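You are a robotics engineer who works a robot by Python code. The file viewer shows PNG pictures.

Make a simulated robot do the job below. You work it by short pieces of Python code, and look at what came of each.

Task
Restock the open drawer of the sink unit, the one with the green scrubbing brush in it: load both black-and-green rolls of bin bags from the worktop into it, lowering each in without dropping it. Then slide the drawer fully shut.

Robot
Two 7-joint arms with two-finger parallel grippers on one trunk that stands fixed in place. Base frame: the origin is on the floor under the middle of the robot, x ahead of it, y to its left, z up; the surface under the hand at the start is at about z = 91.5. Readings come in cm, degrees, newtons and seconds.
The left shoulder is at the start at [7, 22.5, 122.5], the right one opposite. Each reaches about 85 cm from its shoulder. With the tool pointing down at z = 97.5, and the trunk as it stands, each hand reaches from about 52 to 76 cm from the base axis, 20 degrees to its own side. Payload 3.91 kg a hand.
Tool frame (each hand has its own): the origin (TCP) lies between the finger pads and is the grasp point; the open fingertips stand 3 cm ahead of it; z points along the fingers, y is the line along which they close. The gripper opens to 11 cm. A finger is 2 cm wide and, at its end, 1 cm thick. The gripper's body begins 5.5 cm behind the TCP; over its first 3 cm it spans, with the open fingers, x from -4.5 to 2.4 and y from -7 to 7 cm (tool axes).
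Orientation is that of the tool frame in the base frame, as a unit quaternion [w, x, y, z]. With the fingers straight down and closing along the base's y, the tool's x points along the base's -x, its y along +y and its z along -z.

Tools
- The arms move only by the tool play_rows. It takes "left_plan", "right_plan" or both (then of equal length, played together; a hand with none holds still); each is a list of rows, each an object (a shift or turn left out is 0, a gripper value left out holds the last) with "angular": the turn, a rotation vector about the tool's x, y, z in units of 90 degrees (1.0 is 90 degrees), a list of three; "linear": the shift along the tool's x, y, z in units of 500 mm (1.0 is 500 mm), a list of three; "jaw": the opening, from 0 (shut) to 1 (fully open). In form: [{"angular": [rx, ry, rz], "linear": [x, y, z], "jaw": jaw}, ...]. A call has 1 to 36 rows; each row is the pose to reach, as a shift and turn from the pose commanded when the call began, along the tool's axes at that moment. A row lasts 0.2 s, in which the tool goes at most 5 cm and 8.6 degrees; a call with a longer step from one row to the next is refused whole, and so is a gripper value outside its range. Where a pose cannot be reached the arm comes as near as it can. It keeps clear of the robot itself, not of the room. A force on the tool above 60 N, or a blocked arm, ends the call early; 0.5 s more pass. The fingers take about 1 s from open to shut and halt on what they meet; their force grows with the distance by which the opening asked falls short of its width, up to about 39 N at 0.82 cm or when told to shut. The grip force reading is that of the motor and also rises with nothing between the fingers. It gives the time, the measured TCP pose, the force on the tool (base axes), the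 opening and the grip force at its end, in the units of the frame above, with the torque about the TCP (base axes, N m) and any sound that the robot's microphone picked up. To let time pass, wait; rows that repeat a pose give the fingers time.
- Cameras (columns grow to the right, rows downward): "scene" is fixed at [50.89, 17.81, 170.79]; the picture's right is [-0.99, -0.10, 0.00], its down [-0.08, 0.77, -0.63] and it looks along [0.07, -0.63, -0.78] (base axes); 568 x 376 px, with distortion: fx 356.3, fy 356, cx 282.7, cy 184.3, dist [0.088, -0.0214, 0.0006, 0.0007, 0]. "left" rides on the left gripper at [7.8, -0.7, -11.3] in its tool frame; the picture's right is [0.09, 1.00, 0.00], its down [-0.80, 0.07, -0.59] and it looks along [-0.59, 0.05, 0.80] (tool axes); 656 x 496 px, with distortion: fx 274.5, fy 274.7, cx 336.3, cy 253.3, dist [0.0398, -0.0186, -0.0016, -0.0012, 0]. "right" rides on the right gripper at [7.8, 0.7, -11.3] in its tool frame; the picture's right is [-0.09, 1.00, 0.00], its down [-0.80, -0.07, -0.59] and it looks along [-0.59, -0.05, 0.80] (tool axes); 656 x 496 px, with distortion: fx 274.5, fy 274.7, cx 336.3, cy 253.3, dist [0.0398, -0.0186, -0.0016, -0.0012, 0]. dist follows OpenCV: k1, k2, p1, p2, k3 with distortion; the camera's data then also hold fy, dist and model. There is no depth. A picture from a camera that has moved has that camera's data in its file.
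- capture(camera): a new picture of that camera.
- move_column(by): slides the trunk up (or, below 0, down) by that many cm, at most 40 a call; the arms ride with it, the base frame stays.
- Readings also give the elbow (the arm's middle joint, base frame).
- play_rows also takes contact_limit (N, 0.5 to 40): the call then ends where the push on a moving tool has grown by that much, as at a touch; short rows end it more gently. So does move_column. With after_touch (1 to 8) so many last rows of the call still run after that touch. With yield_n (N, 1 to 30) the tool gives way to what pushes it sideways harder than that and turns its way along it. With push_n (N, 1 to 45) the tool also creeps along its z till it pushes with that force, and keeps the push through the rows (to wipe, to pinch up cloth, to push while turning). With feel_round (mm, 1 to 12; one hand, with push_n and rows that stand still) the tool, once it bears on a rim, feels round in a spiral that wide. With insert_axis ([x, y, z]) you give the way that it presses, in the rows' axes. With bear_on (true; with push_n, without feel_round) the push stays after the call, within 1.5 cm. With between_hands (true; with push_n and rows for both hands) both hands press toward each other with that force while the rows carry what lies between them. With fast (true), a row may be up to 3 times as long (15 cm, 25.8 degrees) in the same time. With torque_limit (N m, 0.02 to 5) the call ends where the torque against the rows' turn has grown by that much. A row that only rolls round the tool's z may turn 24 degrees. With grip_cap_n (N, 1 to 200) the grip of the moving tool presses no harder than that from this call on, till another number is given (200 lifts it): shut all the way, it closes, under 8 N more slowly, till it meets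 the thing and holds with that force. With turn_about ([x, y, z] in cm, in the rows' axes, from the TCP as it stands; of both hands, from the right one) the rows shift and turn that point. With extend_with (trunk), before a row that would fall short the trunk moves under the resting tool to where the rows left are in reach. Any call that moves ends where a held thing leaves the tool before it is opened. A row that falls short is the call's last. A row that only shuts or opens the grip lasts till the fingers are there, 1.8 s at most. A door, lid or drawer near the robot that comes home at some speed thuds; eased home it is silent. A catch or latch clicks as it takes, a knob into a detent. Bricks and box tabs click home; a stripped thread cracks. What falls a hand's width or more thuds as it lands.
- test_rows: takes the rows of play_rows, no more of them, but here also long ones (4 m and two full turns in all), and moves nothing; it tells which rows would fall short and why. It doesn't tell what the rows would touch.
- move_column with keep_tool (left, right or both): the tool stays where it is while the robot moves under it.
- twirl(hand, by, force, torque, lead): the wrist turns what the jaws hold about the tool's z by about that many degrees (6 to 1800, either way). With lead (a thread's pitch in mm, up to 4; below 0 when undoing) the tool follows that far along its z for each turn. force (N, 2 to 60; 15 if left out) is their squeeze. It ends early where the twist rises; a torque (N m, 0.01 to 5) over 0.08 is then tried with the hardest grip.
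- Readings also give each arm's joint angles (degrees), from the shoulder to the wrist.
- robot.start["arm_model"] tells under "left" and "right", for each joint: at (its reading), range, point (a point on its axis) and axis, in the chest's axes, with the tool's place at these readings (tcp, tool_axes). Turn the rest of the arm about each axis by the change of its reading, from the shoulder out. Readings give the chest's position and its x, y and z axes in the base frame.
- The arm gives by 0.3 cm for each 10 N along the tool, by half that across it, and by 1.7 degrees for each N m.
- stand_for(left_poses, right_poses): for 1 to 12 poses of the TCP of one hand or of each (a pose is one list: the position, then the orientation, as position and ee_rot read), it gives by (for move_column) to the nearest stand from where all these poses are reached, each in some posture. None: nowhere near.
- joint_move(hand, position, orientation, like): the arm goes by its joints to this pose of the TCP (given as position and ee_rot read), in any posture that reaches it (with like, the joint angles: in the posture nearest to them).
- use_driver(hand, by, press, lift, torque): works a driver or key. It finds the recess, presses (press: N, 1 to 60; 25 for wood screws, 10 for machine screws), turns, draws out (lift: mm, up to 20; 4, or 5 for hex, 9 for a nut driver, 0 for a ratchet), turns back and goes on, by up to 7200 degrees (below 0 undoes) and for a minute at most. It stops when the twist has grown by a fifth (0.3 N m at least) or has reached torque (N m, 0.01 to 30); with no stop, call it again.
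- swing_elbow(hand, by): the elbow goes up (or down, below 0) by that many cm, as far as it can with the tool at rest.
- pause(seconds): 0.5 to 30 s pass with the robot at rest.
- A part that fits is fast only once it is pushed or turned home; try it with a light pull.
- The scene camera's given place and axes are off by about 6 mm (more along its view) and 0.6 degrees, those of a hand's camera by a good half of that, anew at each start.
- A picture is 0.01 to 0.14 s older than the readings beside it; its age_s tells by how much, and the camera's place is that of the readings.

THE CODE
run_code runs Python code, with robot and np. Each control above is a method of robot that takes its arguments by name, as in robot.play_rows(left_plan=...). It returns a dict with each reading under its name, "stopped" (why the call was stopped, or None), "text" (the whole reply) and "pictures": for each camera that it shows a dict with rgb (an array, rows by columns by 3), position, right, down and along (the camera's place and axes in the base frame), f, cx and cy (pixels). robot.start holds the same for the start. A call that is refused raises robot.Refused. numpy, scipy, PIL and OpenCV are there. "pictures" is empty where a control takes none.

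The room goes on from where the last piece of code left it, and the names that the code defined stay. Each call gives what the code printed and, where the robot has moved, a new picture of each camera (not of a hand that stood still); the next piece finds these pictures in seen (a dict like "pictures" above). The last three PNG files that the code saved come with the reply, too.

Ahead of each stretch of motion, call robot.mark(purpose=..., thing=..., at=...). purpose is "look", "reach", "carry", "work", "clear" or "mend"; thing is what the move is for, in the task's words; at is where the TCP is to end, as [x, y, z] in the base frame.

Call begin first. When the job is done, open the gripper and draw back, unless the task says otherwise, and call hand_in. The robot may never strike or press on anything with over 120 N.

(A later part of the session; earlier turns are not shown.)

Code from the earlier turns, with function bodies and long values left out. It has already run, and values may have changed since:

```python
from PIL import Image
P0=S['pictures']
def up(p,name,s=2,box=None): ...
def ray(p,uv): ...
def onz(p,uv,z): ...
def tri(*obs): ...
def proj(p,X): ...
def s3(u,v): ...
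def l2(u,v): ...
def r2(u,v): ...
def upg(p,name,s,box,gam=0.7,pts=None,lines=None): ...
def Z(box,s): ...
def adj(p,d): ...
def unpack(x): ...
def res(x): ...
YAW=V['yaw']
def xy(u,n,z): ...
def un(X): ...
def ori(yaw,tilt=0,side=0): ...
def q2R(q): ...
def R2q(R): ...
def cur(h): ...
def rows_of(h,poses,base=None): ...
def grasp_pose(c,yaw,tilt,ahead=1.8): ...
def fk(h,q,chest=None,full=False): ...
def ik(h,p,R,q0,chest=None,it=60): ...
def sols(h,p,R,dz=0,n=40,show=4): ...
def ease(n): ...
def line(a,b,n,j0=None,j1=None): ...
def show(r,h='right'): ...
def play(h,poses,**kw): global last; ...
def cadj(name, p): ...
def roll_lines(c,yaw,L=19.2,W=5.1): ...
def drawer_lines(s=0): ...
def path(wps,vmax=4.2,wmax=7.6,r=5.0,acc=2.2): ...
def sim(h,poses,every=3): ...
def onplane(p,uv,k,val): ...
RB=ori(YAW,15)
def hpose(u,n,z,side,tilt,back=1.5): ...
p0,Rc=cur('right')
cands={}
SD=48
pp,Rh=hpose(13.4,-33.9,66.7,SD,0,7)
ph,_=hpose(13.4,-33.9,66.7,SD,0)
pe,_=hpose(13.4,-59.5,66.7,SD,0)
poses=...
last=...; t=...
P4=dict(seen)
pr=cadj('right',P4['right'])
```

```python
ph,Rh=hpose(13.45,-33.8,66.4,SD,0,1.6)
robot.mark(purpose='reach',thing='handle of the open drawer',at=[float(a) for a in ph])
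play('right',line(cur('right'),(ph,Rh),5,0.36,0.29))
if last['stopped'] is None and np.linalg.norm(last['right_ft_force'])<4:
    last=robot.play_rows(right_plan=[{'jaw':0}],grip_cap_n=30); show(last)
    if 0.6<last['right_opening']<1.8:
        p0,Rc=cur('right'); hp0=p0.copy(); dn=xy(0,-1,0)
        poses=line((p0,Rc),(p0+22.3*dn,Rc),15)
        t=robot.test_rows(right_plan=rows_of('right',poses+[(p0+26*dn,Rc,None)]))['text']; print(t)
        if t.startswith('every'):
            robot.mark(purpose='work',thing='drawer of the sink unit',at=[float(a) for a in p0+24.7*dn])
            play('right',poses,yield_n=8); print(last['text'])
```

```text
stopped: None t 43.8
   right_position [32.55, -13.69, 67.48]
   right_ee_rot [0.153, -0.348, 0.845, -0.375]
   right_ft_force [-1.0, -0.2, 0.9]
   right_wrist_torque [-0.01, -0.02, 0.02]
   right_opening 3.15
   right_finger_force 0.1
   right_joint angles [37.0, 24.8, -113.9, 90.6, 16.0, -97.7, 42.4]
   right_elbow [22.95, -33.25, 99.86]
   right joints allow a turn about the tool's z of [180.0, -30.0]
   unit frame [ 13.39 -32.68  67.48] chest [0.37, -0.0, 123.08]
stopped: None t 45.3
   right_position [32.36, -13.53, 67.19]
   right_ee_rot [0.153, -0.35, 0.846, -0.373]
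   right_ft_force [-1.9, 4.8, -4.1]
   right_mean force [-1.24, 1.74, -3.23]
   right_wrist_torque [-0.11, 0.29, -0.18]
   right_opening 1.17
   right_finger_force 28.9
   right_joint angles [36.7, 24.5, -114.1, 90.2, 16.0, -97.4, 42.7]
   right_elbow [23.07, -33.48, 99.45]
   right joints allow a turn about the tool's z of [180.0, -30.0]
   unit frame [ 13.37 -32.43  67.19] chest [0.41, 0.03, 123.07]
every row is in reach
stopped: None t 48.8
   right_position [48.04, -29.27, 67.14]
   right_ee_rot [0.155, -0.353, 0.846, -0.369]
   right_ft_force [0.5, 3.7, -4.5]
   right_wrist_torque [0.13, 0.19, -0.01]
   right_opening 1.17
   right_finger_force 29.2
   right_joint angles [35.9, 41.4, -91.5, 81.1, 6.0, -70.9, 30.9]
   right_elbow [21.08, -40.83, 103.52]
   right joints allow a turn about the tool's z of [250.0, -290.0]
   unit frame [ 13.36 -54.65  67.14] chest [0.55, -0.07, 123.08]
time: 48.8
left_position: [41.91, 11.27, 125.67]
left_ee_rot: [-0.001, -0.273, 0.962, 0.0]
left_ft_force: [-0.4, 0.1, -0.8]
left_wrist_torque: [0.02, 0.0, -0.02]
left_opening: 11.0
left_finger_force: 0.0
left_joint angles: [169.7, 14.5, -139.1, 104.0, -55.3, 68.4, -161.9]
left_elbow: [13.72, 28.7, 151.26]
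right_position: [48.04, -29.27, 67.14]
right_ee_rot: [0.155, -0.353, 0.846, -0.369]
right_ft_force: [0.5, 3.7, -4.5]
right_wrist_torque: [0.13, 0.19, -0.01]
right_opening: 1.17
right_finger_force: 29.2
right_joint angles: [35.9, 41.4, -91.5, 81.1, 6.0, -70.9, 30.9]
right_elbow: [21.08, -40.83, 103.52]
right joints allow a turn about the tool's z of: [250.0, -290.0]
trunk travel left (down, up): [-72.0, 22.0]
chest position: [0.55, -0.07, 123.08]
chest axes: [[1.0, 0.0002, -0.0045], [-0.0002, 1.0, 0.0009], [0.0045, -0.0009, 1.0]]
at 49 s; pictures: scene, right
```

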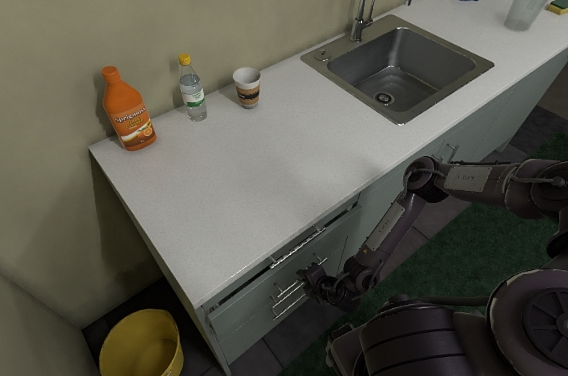

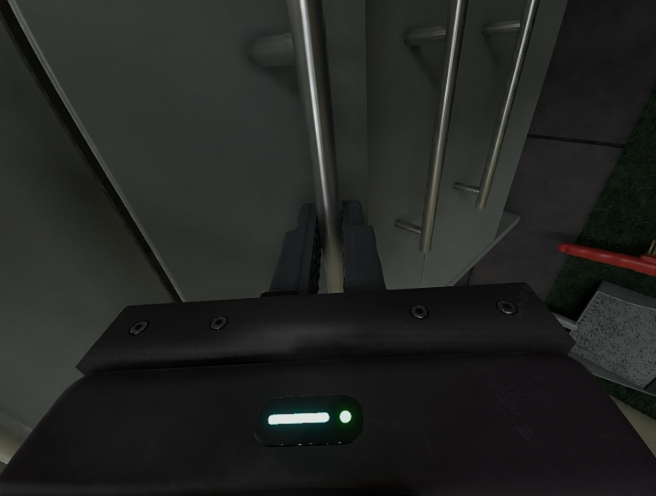

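```python
p0,Rc=cur('right')
poses=[(p0+s*dn,Rc,None) for s in np.r_[0.4,0.85,1.3,1.7,np.arange(2.0,3.9,0.25)]]
play('right',poses,contact_limit=14); print(last['text']); print('travel',(cur('right')[0]-hp0)@dn)
```

```text
stopped: stopped in row 12 (right hand): the force on the tool changed by as much as was asked; the commanded pose now lies on the row's line, as far along as the tool got t 51.8
   right_position [50.05, -31.25, 67.15]
   right_ee_rot [0.155, -0.353, 0.846, -0.368]
   right_ft_force [-3.7, 0.7, 1.8]
   right_wrist_torque [0.14, -0.18, 0.09]
   right_opening 1.17
   right_finger_force 28.7
   right_joint angles [35.6, 41.5, -87.9, 77.6, 3.5, -67.1, 29.8]
   right_elbow [21.07, -40.98, 103.39]
   right joints allow a turn about the tool's z of [250.0, -290.0]
   unit frame [ 13.39 -57.47  67.15] chest [0.4, -0.15, 123.09]
time: 51.8
left_position: [41.92, 11.19, 125.74]
left_ee_rot: [-0.001, -0.273, 0.962, 0.0]
left_ft_force: [0.3, -0.3, 0.5]
left_wrist_torque: [0.0, 0.0, 0.0]
left_opening: 11.0
left_finger_force: 0.1
left_joint angles: [169.4, 14.4, -139.2, 103.9, -55.2, 68.3, -161.9]
left_elbow: [13.8, 28.78, 151.27]
right_position: [50.05, -31.25, 67.15]
right_ee_rot: [0.155, -0.353, 0.846, -0.368]
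right_ft_force: [-3.7, 0.7, 1.8]
right_wrist_torque: [0.14, -0.18, 0.09]
right_opening: 1.17
right_finger_force: 28.7
right_joint angles: [35.6, 41.5, -87.9, 77.6, 3.5, -67.1, 29.8]
right_elbow: [21.07, -40.98, 103.39]
right joints allow a turn about the tool's z of: [250.0, -290.0]
trunk travel left (down, up): [-72.1, 21.9]
chest position: [0.4, -0.15, 123.09]
chest axes: [[1.0, -0.0004, -0.0028], [0.0004, 1.0, 0.0006], [0.0028, -0.0006, 1.0]]
heard: click
stopped in row 12 (right hand): the force on the tool changed by as much as was asked; the commanded pose now lies on the row's line, as far along as the tool got
travel 25.038653138687273
at 52 s; pictures: scene, right
```

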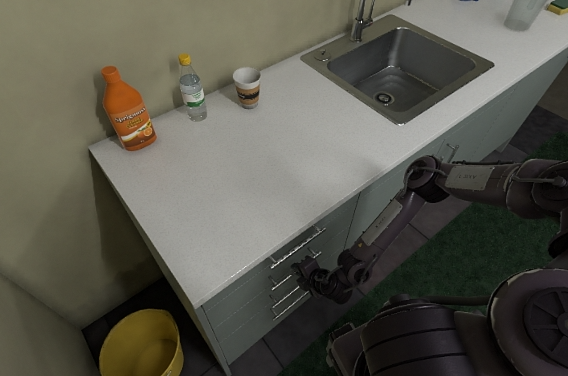

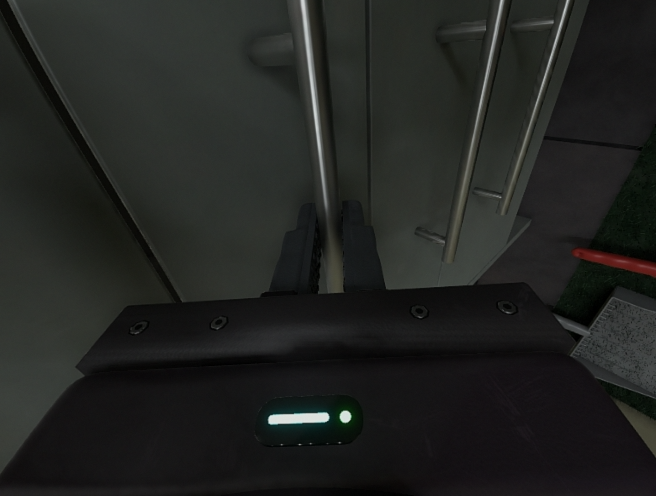

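```python
p0,Rc=cur('right'); pb=p0-Rc.apply([0,0,6]); pf=p0-Rc.apply([0,0,13])-5*dn
poses=path([(p0,Rc,0.31),(pb,Rc,0.33),(pf,Rc,0.8)],vmax=3.0,acc=2.5)
t=robot.test_rows(right_plan=rows_of('right',poses))['text']; print(t)
if t.startswith('every'):
    robot.mark(purpose='clear',thing='drawer of the sink unit',at=[float(a) for a in pf])
    last=robot.play_rows(right_plan=[{'jaw':0.31}]); print(last['right_opening'],last['right_ft_force'],last['stopped'])
    play('right',poses); print([l for l in last['text'].split('\n') if 'heard' in l])
pic=robot.capture(camera='scene')['pictures']['scene']
upg(pic,'c.png',5,(160,190,440,376))
Image.fromarray(np.vstack([P0['scene']['rgb'][30:170,70:330],pic['rgb'][30:170,70:330]])).resize((1040,1120),Image.BICUBIC).save('d.png')
```

```text
every row is in reach
3.37 [0.8, 0.3, 0.5] None
stopped: None t 55.9
   right_position [39.71, -21.05, 76.07]
   right_ee_rot [0.156, -0.354, 0.845, -0.369]
   right_ft_force [0.2, -0.6, 0.0]
   right_wrist_torque [0.02, -0.01, 0.05]
   right_opening 8.92
   right_finger_force 0.0
   right_joint angles [41.6, 44.7, -100.7, 108.1, 8.3, -94.0, 34.1]
   right_elbow [22.08, -42.26, 105.33]
   right joints allow a turn about the tool's z of [190.0, -260.0]
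   unit frame [ 13.26 -42.94  76.07] chest [0.4, -0.12, 123.07]
[]
at 56 s; pictures: scene, right, c.png, d.png
```

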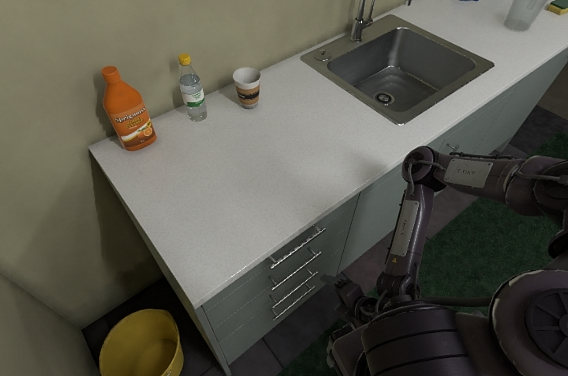

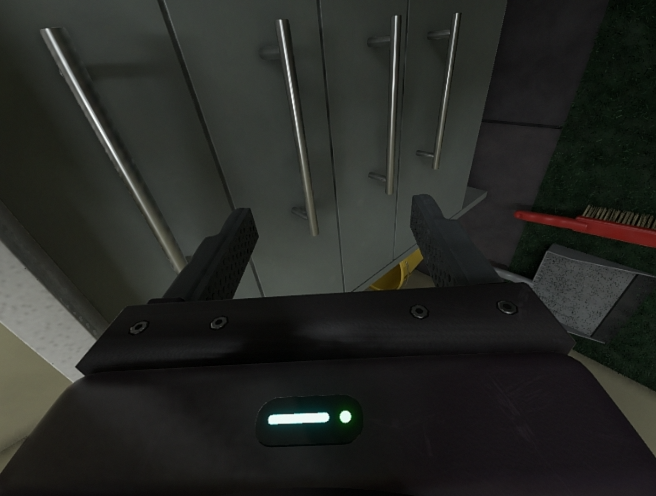

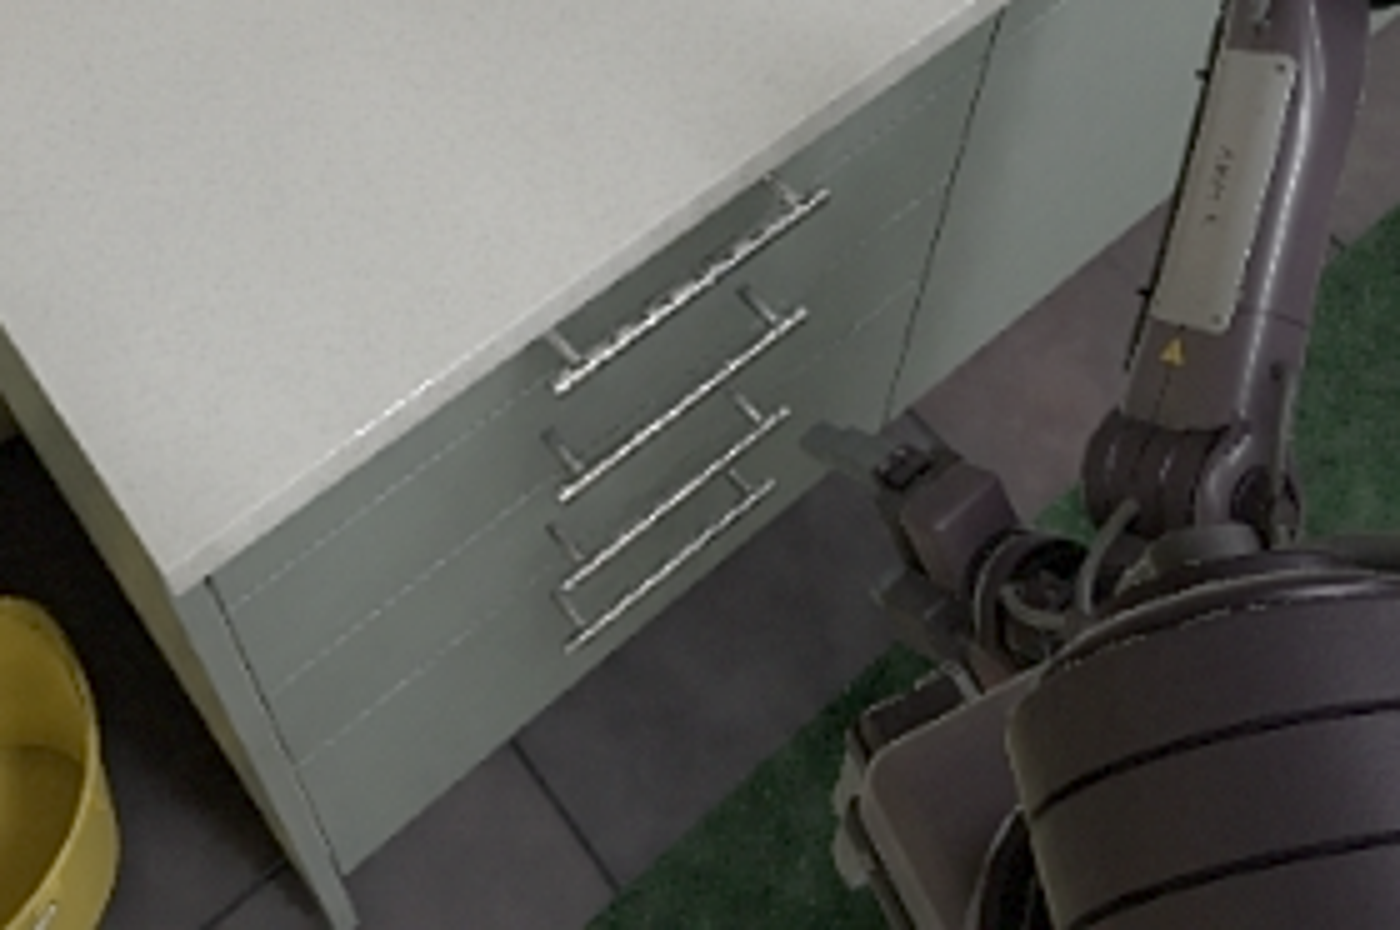

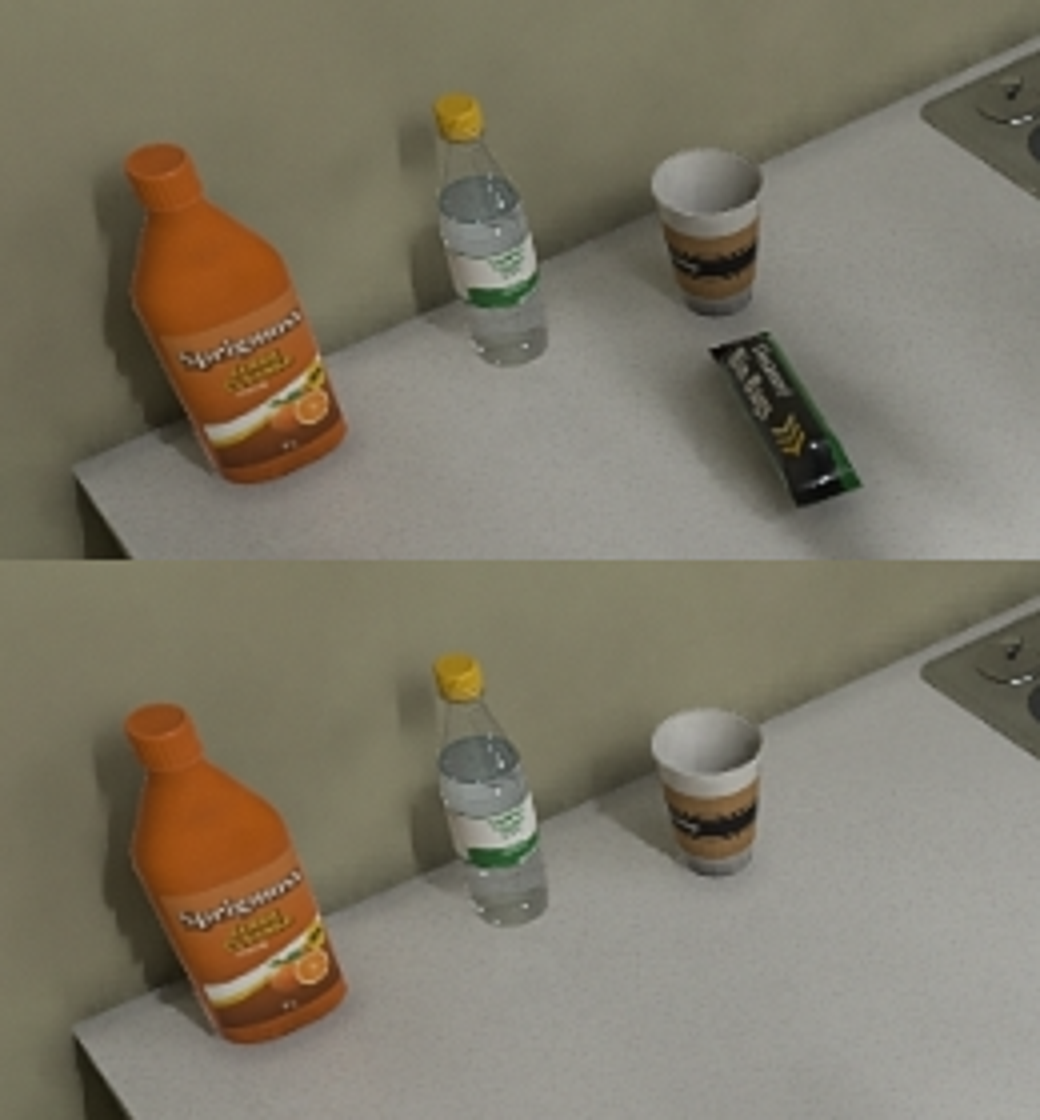

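Request:
hand_in()

```text
Handed in.
```

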